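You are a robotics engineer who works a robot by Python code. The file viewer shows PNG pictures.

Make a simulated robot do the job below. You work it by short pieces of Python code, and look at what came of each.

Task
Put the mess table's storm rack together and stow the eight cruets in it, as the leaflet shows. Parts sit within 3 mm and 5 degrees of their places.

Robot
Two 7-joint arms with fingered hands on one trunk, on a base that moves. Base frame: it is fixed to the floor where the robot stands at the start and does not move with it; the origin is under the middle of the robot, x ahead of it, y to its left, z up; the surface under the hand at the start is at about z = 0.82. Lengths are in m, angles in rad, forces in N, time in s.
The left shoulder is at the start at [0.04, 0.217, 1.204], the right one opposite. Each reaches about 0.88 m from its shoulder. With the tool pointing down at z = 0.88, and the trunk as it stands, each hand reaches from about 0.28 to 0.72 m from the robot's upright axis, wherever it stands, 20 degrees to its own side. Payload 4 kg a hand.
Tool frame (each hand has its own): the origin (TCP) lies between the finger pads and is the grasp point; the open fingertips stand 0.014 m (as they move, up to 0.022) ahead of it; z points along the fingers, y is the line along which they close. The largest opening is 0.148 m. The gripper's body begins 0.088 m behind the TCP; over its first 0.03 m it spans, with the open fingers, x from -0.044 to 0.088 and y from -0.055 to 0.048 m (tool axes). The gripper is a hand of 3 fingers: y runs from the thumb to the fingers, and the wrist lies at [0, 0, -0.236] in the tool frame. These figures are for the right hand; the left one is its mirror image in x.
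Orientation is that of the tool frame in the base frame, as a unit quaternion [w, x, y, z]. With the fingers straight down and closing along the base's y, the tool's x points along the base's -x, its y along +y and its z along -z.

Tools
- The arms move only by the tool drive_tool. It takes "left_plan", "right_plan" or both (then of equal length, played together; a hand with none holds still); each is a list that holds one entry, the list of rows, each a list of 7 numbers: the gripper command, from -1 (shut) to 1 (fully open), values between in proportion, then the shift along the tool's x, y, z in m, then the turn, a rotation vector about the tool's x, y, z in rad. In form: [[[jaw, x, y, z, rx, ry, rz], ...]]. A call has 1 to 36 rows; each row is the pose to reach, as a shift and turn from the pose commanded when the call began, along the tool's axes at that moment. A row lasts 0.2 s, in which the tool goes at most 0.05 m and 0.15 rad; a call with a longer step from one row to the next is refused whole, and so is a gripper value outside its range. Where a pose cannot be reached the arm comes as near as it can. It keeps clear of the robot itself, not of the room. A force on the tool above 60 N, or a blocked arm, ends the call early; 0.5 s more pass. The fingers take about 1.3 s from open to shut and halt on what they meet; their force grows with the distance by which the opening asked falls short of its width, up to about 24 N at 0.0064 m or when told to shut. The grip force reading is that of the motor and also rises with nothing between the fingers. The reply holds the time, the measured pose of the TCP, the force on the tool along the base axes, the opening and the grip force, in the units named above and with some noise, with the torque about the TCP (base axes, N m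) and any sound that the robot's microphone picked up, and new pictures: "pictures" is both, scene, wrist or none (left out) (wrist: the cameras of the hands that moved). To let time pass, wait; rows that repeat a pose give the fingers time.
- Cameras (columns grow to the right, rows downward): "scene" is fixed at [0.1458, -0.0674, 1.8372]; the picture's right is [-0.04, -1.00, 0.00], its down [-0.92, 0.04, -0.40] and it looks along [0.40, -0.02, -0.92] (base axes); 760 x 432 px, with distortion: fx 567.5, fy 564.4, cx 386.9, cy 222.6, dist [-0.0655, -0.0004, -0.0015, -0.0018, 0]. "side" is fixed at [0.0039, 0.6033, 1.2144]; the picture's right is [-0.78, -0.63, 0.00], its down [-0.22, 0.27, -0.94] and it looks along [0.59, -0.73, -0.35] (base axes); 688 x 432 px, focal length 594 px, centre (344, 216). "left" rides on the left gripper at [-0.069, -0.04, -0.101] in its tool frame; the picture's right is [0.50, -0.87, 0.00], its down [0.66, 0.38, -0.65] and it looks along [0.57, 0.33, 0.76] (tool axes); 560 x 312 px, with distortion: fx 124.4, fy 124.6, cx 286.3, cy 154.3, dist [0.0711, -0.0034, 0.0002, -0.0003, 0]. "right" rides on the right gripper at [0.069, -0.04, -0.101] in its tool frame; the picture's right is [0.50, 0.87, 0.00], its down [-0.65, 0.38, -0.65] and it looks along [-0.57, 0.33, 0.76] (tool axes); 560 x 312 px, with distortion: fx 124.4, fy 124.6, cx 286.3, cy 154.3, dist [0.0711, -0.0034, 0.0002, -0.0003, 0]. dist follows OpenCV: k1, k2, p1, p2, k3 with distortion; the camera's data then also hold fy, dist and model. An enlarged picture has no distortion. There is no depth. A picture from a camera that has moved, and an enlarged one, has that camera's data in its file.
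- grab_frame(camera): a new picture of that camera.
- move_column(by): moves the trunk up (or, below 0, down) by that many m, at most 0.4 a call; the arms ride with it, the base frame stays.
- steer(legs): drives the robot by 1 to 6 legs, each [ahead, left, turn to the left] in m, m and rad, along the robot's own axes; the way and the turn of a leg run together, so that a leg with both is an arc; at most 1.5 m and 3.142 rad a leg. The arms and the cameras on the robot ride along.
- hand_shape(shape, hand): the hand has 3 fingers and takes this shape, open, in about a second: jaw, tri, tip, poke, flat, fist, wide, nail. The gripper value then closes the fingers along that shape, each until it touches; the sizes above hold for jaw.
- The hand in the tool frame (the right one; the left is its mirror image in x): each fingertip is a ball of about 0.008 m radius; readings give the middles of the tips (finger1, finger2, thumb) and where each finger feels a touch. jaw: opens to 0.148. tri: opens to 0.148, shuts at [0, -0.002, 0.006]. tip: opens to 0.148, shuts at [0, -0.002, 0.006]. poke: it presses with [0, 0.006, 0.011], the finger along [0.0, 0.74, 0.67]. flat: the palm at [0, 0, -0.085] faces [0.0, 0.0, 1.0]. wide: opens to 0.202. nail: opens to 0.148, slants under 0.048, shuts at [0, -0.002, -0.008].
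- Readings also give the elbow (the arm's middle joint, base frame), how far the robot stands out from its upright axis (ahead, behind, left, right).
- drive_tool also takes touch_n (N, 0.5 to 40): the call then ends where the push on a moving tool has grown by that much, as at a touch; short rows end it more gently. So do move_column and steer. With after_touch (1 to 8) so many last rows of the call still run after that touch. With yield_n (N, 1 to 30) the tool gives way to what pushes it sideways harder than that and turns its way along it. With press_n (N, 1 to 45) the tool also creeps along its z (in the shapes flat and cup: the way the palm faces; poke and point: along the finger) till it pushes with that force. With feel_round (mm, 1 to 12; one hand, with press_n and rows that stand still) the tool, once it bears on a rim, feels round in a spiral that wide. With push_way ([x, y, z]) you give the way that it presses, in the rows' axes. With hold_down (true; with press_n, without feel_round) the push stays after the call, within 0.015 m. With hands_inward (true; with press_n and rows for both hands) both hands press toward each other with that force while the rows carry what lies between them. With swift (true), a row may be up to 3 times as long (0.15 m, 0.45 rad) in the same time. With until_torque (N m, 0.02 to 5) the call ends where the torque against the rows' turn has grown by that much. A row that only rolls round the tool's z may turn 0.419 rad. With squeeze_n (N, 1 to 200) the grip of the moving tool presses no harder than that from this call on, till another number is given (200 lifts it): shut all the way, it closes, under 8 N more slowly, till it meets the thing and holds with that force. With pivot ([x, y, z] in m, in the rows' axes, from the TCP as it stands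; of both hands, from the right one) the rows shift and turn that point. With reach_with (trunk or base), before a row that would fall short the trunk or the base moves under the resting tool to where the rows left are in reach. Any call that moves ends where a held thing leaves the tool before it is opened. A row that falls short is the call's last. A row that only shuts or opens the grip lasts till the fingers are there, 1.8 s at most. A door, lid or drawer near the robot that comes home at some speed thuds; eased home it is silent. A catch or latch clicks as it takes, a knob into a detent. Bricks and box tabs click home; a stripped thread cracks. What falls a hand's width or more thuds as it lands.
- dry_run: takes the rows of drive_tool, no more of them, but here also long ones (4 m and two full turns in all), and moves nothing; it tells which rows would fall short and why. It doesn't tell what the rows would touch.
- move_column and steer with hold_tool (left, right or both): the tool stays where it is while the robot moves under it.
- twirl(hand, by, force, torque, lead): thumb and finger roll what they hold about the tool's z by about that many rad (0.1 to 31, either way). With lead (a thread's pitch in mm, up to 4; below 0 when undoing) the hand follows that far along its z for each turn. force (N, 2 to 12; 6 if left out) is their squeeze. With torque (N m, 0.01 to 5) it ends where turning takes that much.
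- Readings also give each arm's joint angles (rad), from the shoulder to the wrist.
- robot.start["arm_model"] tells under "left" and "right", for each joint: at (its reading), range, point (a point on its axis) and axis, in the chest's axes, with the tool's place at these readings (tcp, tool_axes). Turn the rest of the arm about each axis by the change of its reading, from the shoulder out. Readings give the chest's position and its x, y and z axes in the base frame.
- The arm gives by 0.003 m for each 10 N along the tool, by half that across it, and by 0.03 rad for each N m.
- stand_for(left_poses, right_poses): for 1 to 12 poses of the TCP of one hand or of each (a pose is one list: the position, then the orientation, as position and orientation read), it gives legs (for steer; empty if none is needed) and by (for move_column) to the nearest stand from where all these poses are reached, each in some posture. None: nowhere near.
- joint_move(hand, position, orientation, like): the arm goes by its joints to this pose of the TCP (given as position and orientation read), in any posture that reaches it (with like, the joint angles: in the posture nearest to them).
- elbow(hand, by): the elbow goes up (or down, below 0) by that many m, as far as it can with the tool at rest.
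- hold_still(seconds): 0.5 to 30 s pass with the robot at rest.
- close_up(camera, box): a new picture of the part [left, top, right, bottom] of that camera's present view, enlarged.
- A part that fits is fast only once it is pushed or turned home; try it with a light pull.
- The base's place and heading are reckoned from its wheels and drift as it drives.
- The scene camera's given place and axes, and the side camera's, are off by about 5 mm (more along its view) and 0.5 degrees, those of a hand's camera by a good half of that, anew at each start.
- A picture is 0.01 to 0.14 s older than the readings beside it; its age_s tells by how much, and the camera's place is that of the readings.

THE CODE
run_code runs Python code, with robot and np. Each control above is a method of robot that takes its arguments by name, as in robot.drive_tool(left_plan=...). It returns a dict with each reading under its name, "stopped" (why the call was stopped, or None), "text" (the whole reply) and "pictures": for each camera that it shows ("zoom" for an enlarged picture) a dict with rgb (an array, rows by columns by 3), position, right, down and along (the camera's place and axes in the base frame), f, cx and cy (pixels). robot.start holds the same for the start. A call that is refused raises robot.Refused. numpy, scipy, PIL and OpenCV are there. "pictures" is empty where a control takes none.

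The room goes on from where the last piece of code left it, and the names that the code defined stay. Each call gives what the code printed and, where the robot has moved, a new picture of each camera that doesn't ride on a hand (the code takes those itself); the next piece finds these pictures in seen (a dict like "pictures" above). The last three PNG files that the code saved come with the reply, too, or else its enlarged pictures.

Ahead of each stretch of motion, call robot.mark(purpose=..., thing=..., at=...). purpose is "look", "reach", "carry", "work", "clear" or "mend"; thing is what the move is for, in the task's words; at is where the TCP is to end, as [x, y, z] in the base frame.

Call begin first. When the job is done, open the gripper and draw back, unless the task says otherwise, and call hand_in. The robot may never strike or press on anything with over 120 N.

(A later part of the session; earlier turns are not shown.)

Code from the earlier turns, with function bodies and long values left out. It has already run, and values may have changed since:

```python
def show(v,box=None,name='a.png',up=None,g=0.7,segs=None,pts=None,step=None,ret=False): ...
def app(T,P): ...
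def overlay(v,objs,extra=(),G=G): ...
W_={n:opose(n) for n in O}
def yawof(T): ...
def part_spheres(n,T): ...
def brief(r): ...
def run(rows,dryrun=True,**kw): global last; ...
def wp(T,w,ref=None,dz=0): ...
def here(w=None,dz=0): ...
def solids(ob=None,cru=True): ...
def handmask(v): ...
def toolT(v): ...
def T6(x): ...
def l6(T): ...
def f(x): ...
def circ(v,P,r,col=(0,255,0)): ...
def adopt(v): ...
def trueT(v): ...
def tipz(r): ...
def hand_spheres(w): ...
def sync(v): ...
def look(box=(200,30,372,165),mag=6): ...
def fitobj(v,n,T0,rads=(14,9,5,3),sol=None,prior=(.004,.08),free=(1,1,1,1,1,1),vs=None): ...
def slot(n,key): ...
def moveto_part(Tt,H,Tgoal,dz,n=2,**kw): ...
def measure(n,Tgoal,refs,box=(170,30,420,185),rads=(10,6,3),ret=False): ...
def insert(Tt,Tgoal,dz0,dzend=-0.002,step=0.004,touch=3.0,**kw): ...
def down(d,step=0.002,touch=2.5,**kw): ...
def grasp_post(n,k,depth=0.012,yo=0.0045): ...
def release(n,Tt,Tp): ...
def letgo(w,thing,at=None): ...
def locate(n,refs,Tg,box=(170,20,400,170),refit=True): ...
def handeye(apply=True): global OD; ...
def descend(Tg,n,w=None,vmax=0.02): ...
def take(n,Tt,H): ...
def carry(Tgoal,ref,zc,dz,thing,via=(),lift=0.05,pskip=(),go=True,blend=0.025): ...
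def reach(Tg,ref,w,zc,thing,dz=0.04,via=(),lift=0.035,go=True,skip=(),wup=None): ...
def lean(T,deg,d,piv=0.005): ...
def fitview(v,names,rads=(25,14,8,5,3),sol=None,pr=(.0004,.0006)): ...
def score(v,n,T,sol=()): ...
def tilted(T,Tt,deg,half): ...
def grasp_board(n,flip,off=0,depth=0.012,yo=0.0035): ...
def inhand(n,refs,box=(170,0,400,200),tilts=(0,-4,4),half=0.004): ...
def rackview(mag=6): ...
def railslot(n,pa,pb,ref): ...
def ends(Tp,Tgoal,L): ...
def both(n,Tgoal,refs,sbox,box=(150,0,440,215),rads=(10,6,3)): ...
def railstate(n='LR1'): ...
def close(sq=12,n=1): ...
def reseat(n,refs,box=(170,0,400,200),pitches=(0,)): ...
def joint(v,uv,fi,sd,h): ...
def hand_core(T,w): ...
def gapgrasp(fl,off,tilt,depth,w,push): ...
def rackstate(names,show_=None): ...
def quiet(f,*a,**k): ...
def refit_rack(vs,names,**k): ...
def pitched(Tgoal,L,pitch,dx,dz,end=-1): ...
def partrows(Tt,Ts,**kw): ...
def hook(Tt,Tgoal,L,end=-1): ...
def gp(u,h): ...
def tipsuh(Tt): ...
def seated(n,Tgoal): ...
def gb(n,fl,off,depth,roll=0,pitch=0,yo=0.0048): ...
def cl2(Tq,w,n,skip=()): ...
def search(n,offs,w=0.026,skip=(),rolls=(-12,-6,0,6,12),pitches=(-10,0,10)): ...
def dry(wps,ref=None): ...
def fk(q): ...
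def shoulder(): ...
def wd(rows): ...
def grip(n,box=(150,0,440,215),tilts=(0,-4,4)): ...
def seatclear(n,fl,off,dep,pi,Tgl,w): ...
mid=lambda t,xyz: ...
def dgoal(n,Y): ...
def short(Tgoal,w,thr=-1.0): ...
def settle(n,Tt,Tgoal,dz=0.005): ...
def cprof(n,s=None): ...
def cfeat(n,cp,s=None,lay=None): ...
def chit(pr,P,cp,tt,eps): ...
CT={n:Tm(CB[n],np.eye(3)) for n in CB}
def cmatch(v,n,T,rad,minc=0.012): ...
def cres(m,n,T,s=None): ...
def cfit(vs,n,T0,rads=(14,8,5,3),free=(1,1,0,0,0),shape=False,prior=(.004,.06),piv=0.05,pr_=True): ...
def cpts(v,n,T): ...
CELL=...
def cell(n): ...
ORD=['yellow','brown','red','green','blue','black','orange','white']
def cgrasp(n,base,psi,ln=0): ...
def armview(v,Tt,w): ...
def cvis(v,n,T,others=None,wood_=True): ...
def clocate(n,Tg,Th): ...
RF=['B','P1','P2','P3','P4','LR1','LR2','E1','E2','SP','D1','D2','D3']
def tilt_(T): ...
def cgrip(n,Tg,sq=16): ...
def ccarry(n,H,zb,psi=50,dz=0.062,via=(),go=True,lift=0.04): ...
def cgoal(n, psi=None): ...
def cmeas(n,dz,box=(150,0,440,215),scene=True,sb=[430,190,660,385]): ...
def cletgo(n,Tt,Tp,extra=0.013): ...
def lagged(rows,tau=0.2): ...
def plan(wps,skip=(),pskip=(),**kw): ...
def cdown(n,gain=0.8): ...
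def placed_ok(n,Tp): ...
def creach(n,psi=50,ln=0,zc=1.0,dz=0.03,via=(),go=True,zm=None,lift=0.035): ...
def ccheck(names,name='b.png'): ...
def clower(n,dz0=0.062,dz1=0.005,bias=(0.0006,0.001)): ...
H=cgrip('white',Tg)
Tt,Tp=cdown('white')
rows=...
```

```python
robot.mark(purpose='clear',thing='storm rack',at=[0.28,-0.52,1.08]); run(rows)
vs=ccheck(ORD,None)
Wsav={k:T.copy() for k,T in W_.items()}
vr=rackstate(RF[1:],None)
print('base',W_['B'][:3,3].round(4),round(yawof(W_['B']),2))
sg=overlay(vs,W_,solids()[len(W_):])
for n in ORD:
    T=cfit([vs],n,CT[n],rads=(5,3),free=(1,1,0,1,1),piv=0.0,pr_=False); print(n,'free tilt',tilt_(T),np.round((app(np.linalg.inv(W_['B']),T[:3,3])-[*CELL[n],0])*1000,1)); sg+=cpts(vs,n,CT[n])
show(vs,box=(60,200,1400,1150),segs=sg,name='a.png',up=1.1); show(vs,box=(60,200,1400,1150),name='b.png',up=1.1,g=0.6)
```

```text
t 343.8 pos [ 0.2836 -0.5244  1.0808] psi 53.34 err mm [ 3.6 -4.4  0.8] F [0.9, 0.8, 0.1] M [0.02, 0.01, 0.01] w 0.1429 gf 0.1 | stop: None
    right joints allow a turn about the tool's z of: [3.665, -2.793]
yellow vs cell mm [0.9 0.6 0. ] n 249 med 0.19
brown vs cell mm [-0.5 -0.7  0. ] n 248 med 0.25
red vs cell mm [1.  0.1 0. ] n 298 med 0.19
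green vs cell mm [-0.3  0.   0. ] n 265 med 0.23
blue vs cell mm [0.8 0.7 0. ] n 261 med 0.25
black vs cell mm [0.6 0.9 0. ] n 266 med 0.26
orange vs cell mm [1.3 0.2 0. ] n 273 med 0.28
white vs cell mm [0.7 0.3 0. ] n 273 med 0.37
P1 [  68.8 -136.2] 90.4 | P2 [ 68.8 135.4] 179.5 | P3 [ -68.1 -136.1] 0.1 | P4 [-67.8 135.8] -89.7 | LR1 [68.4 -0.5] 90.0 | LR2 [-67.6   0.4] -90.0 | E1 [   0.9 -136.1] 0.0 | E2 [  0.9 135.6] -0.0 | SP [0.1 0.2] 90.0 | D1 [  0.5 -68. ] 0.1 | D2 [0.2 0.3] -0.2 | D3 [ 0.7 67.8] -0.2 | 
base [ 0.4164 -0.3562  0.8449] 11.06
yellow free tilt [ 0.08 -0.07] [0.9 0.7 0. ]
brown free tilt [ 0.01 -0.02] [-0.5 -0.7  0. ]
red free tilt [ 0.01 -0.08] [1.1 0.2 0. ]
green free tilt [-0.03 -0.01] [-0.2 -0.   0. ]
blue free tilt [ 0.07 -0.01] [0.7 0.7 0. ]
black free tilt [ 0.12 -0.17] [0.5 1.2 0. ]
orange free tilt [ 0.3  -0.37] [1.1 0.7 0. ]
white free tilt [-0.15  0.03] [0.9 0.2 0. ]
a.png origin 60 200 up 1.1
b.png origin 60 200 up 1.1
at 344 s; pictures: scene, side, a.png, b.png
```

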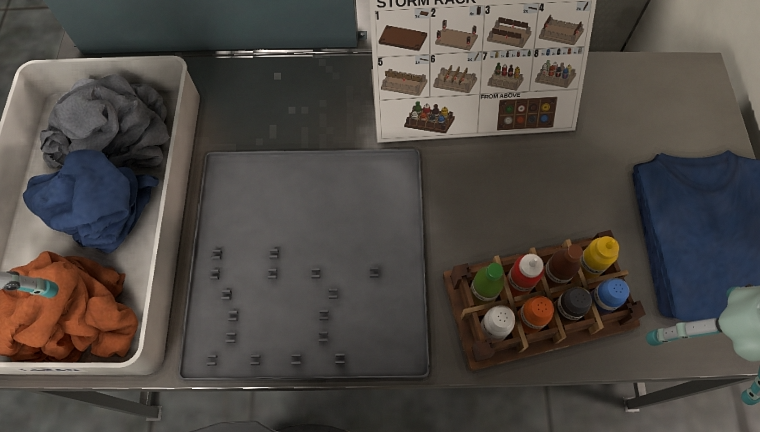

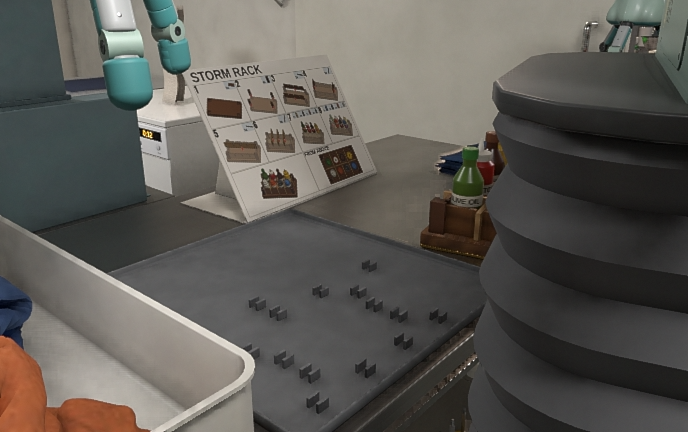

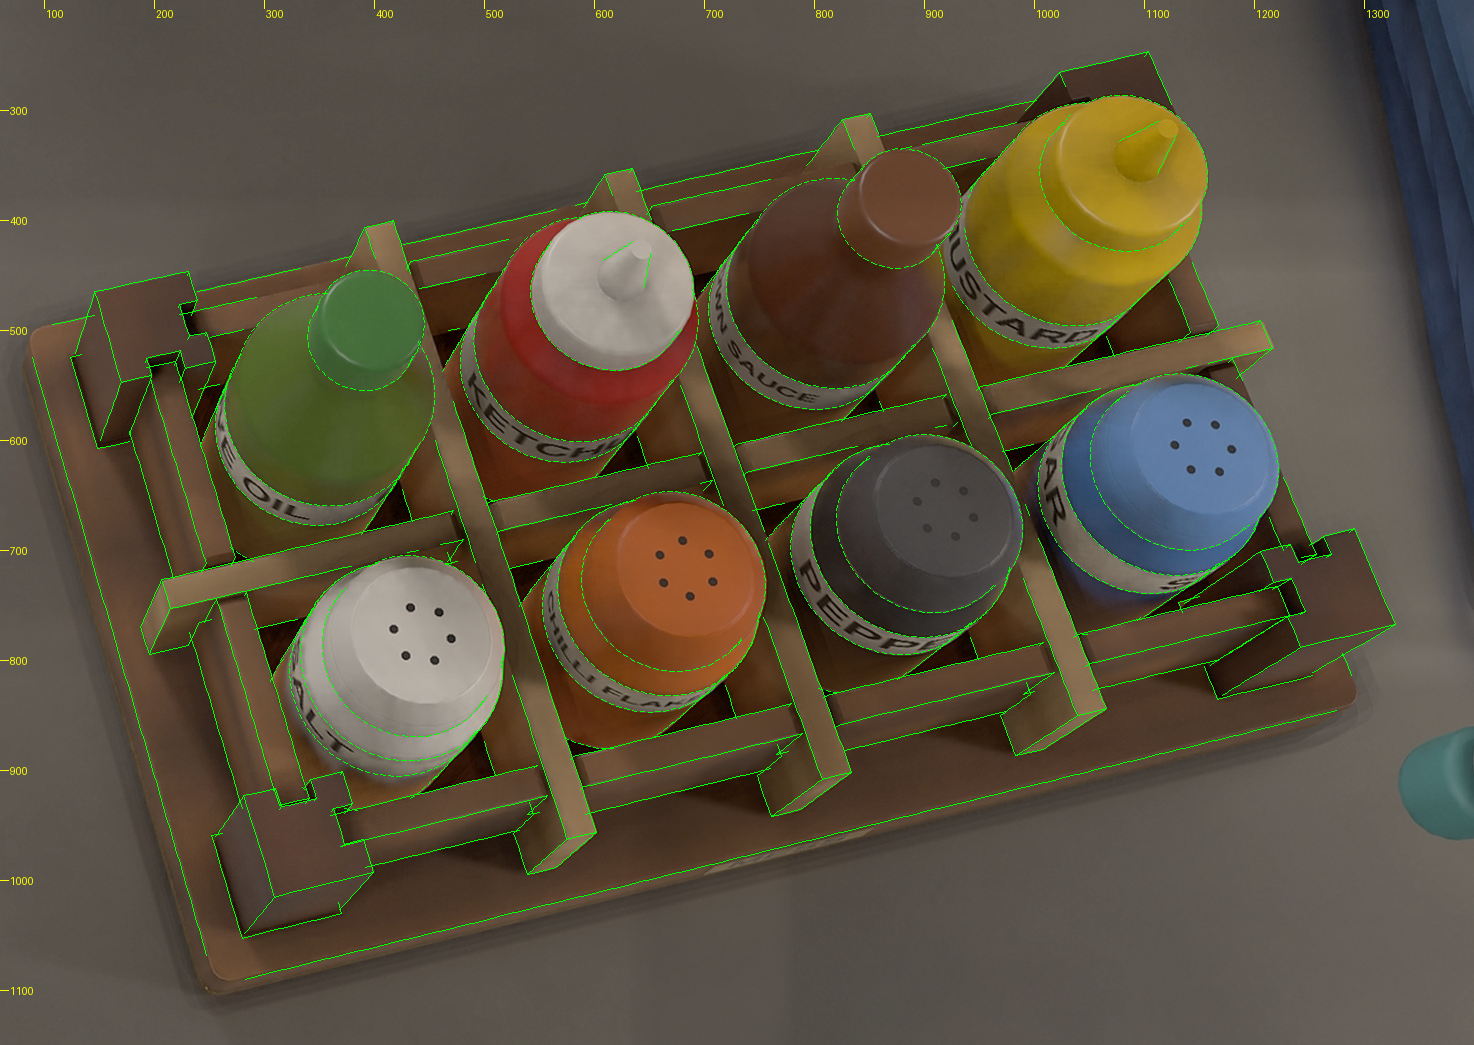

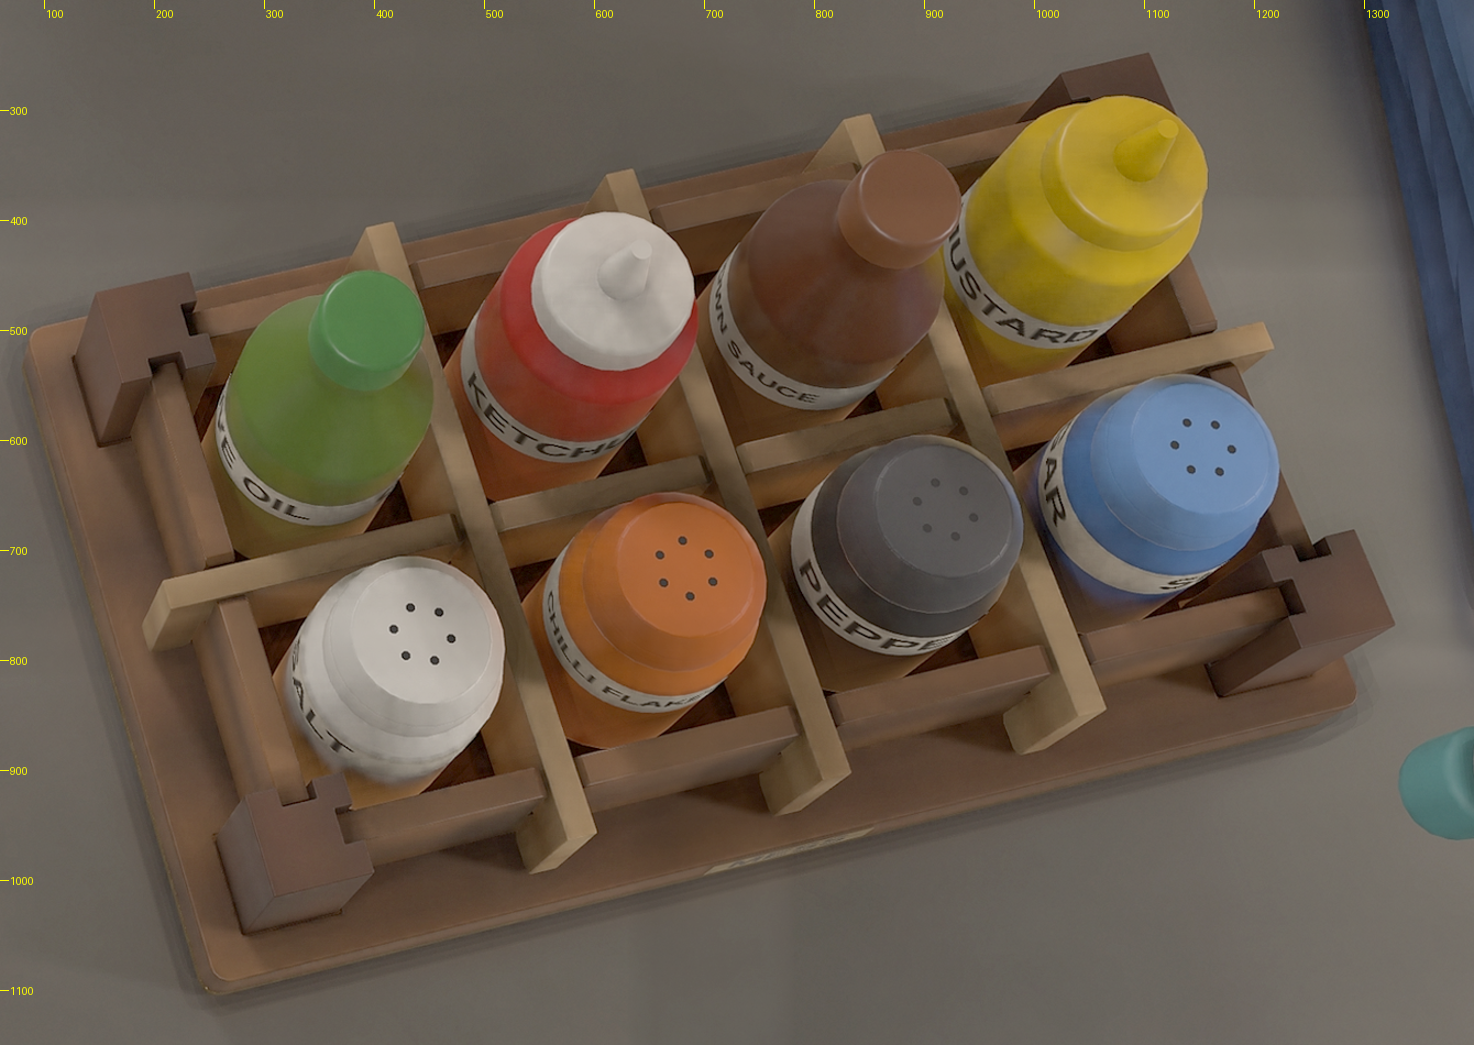

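Request:
hand_in()

```text
Handed in.
```

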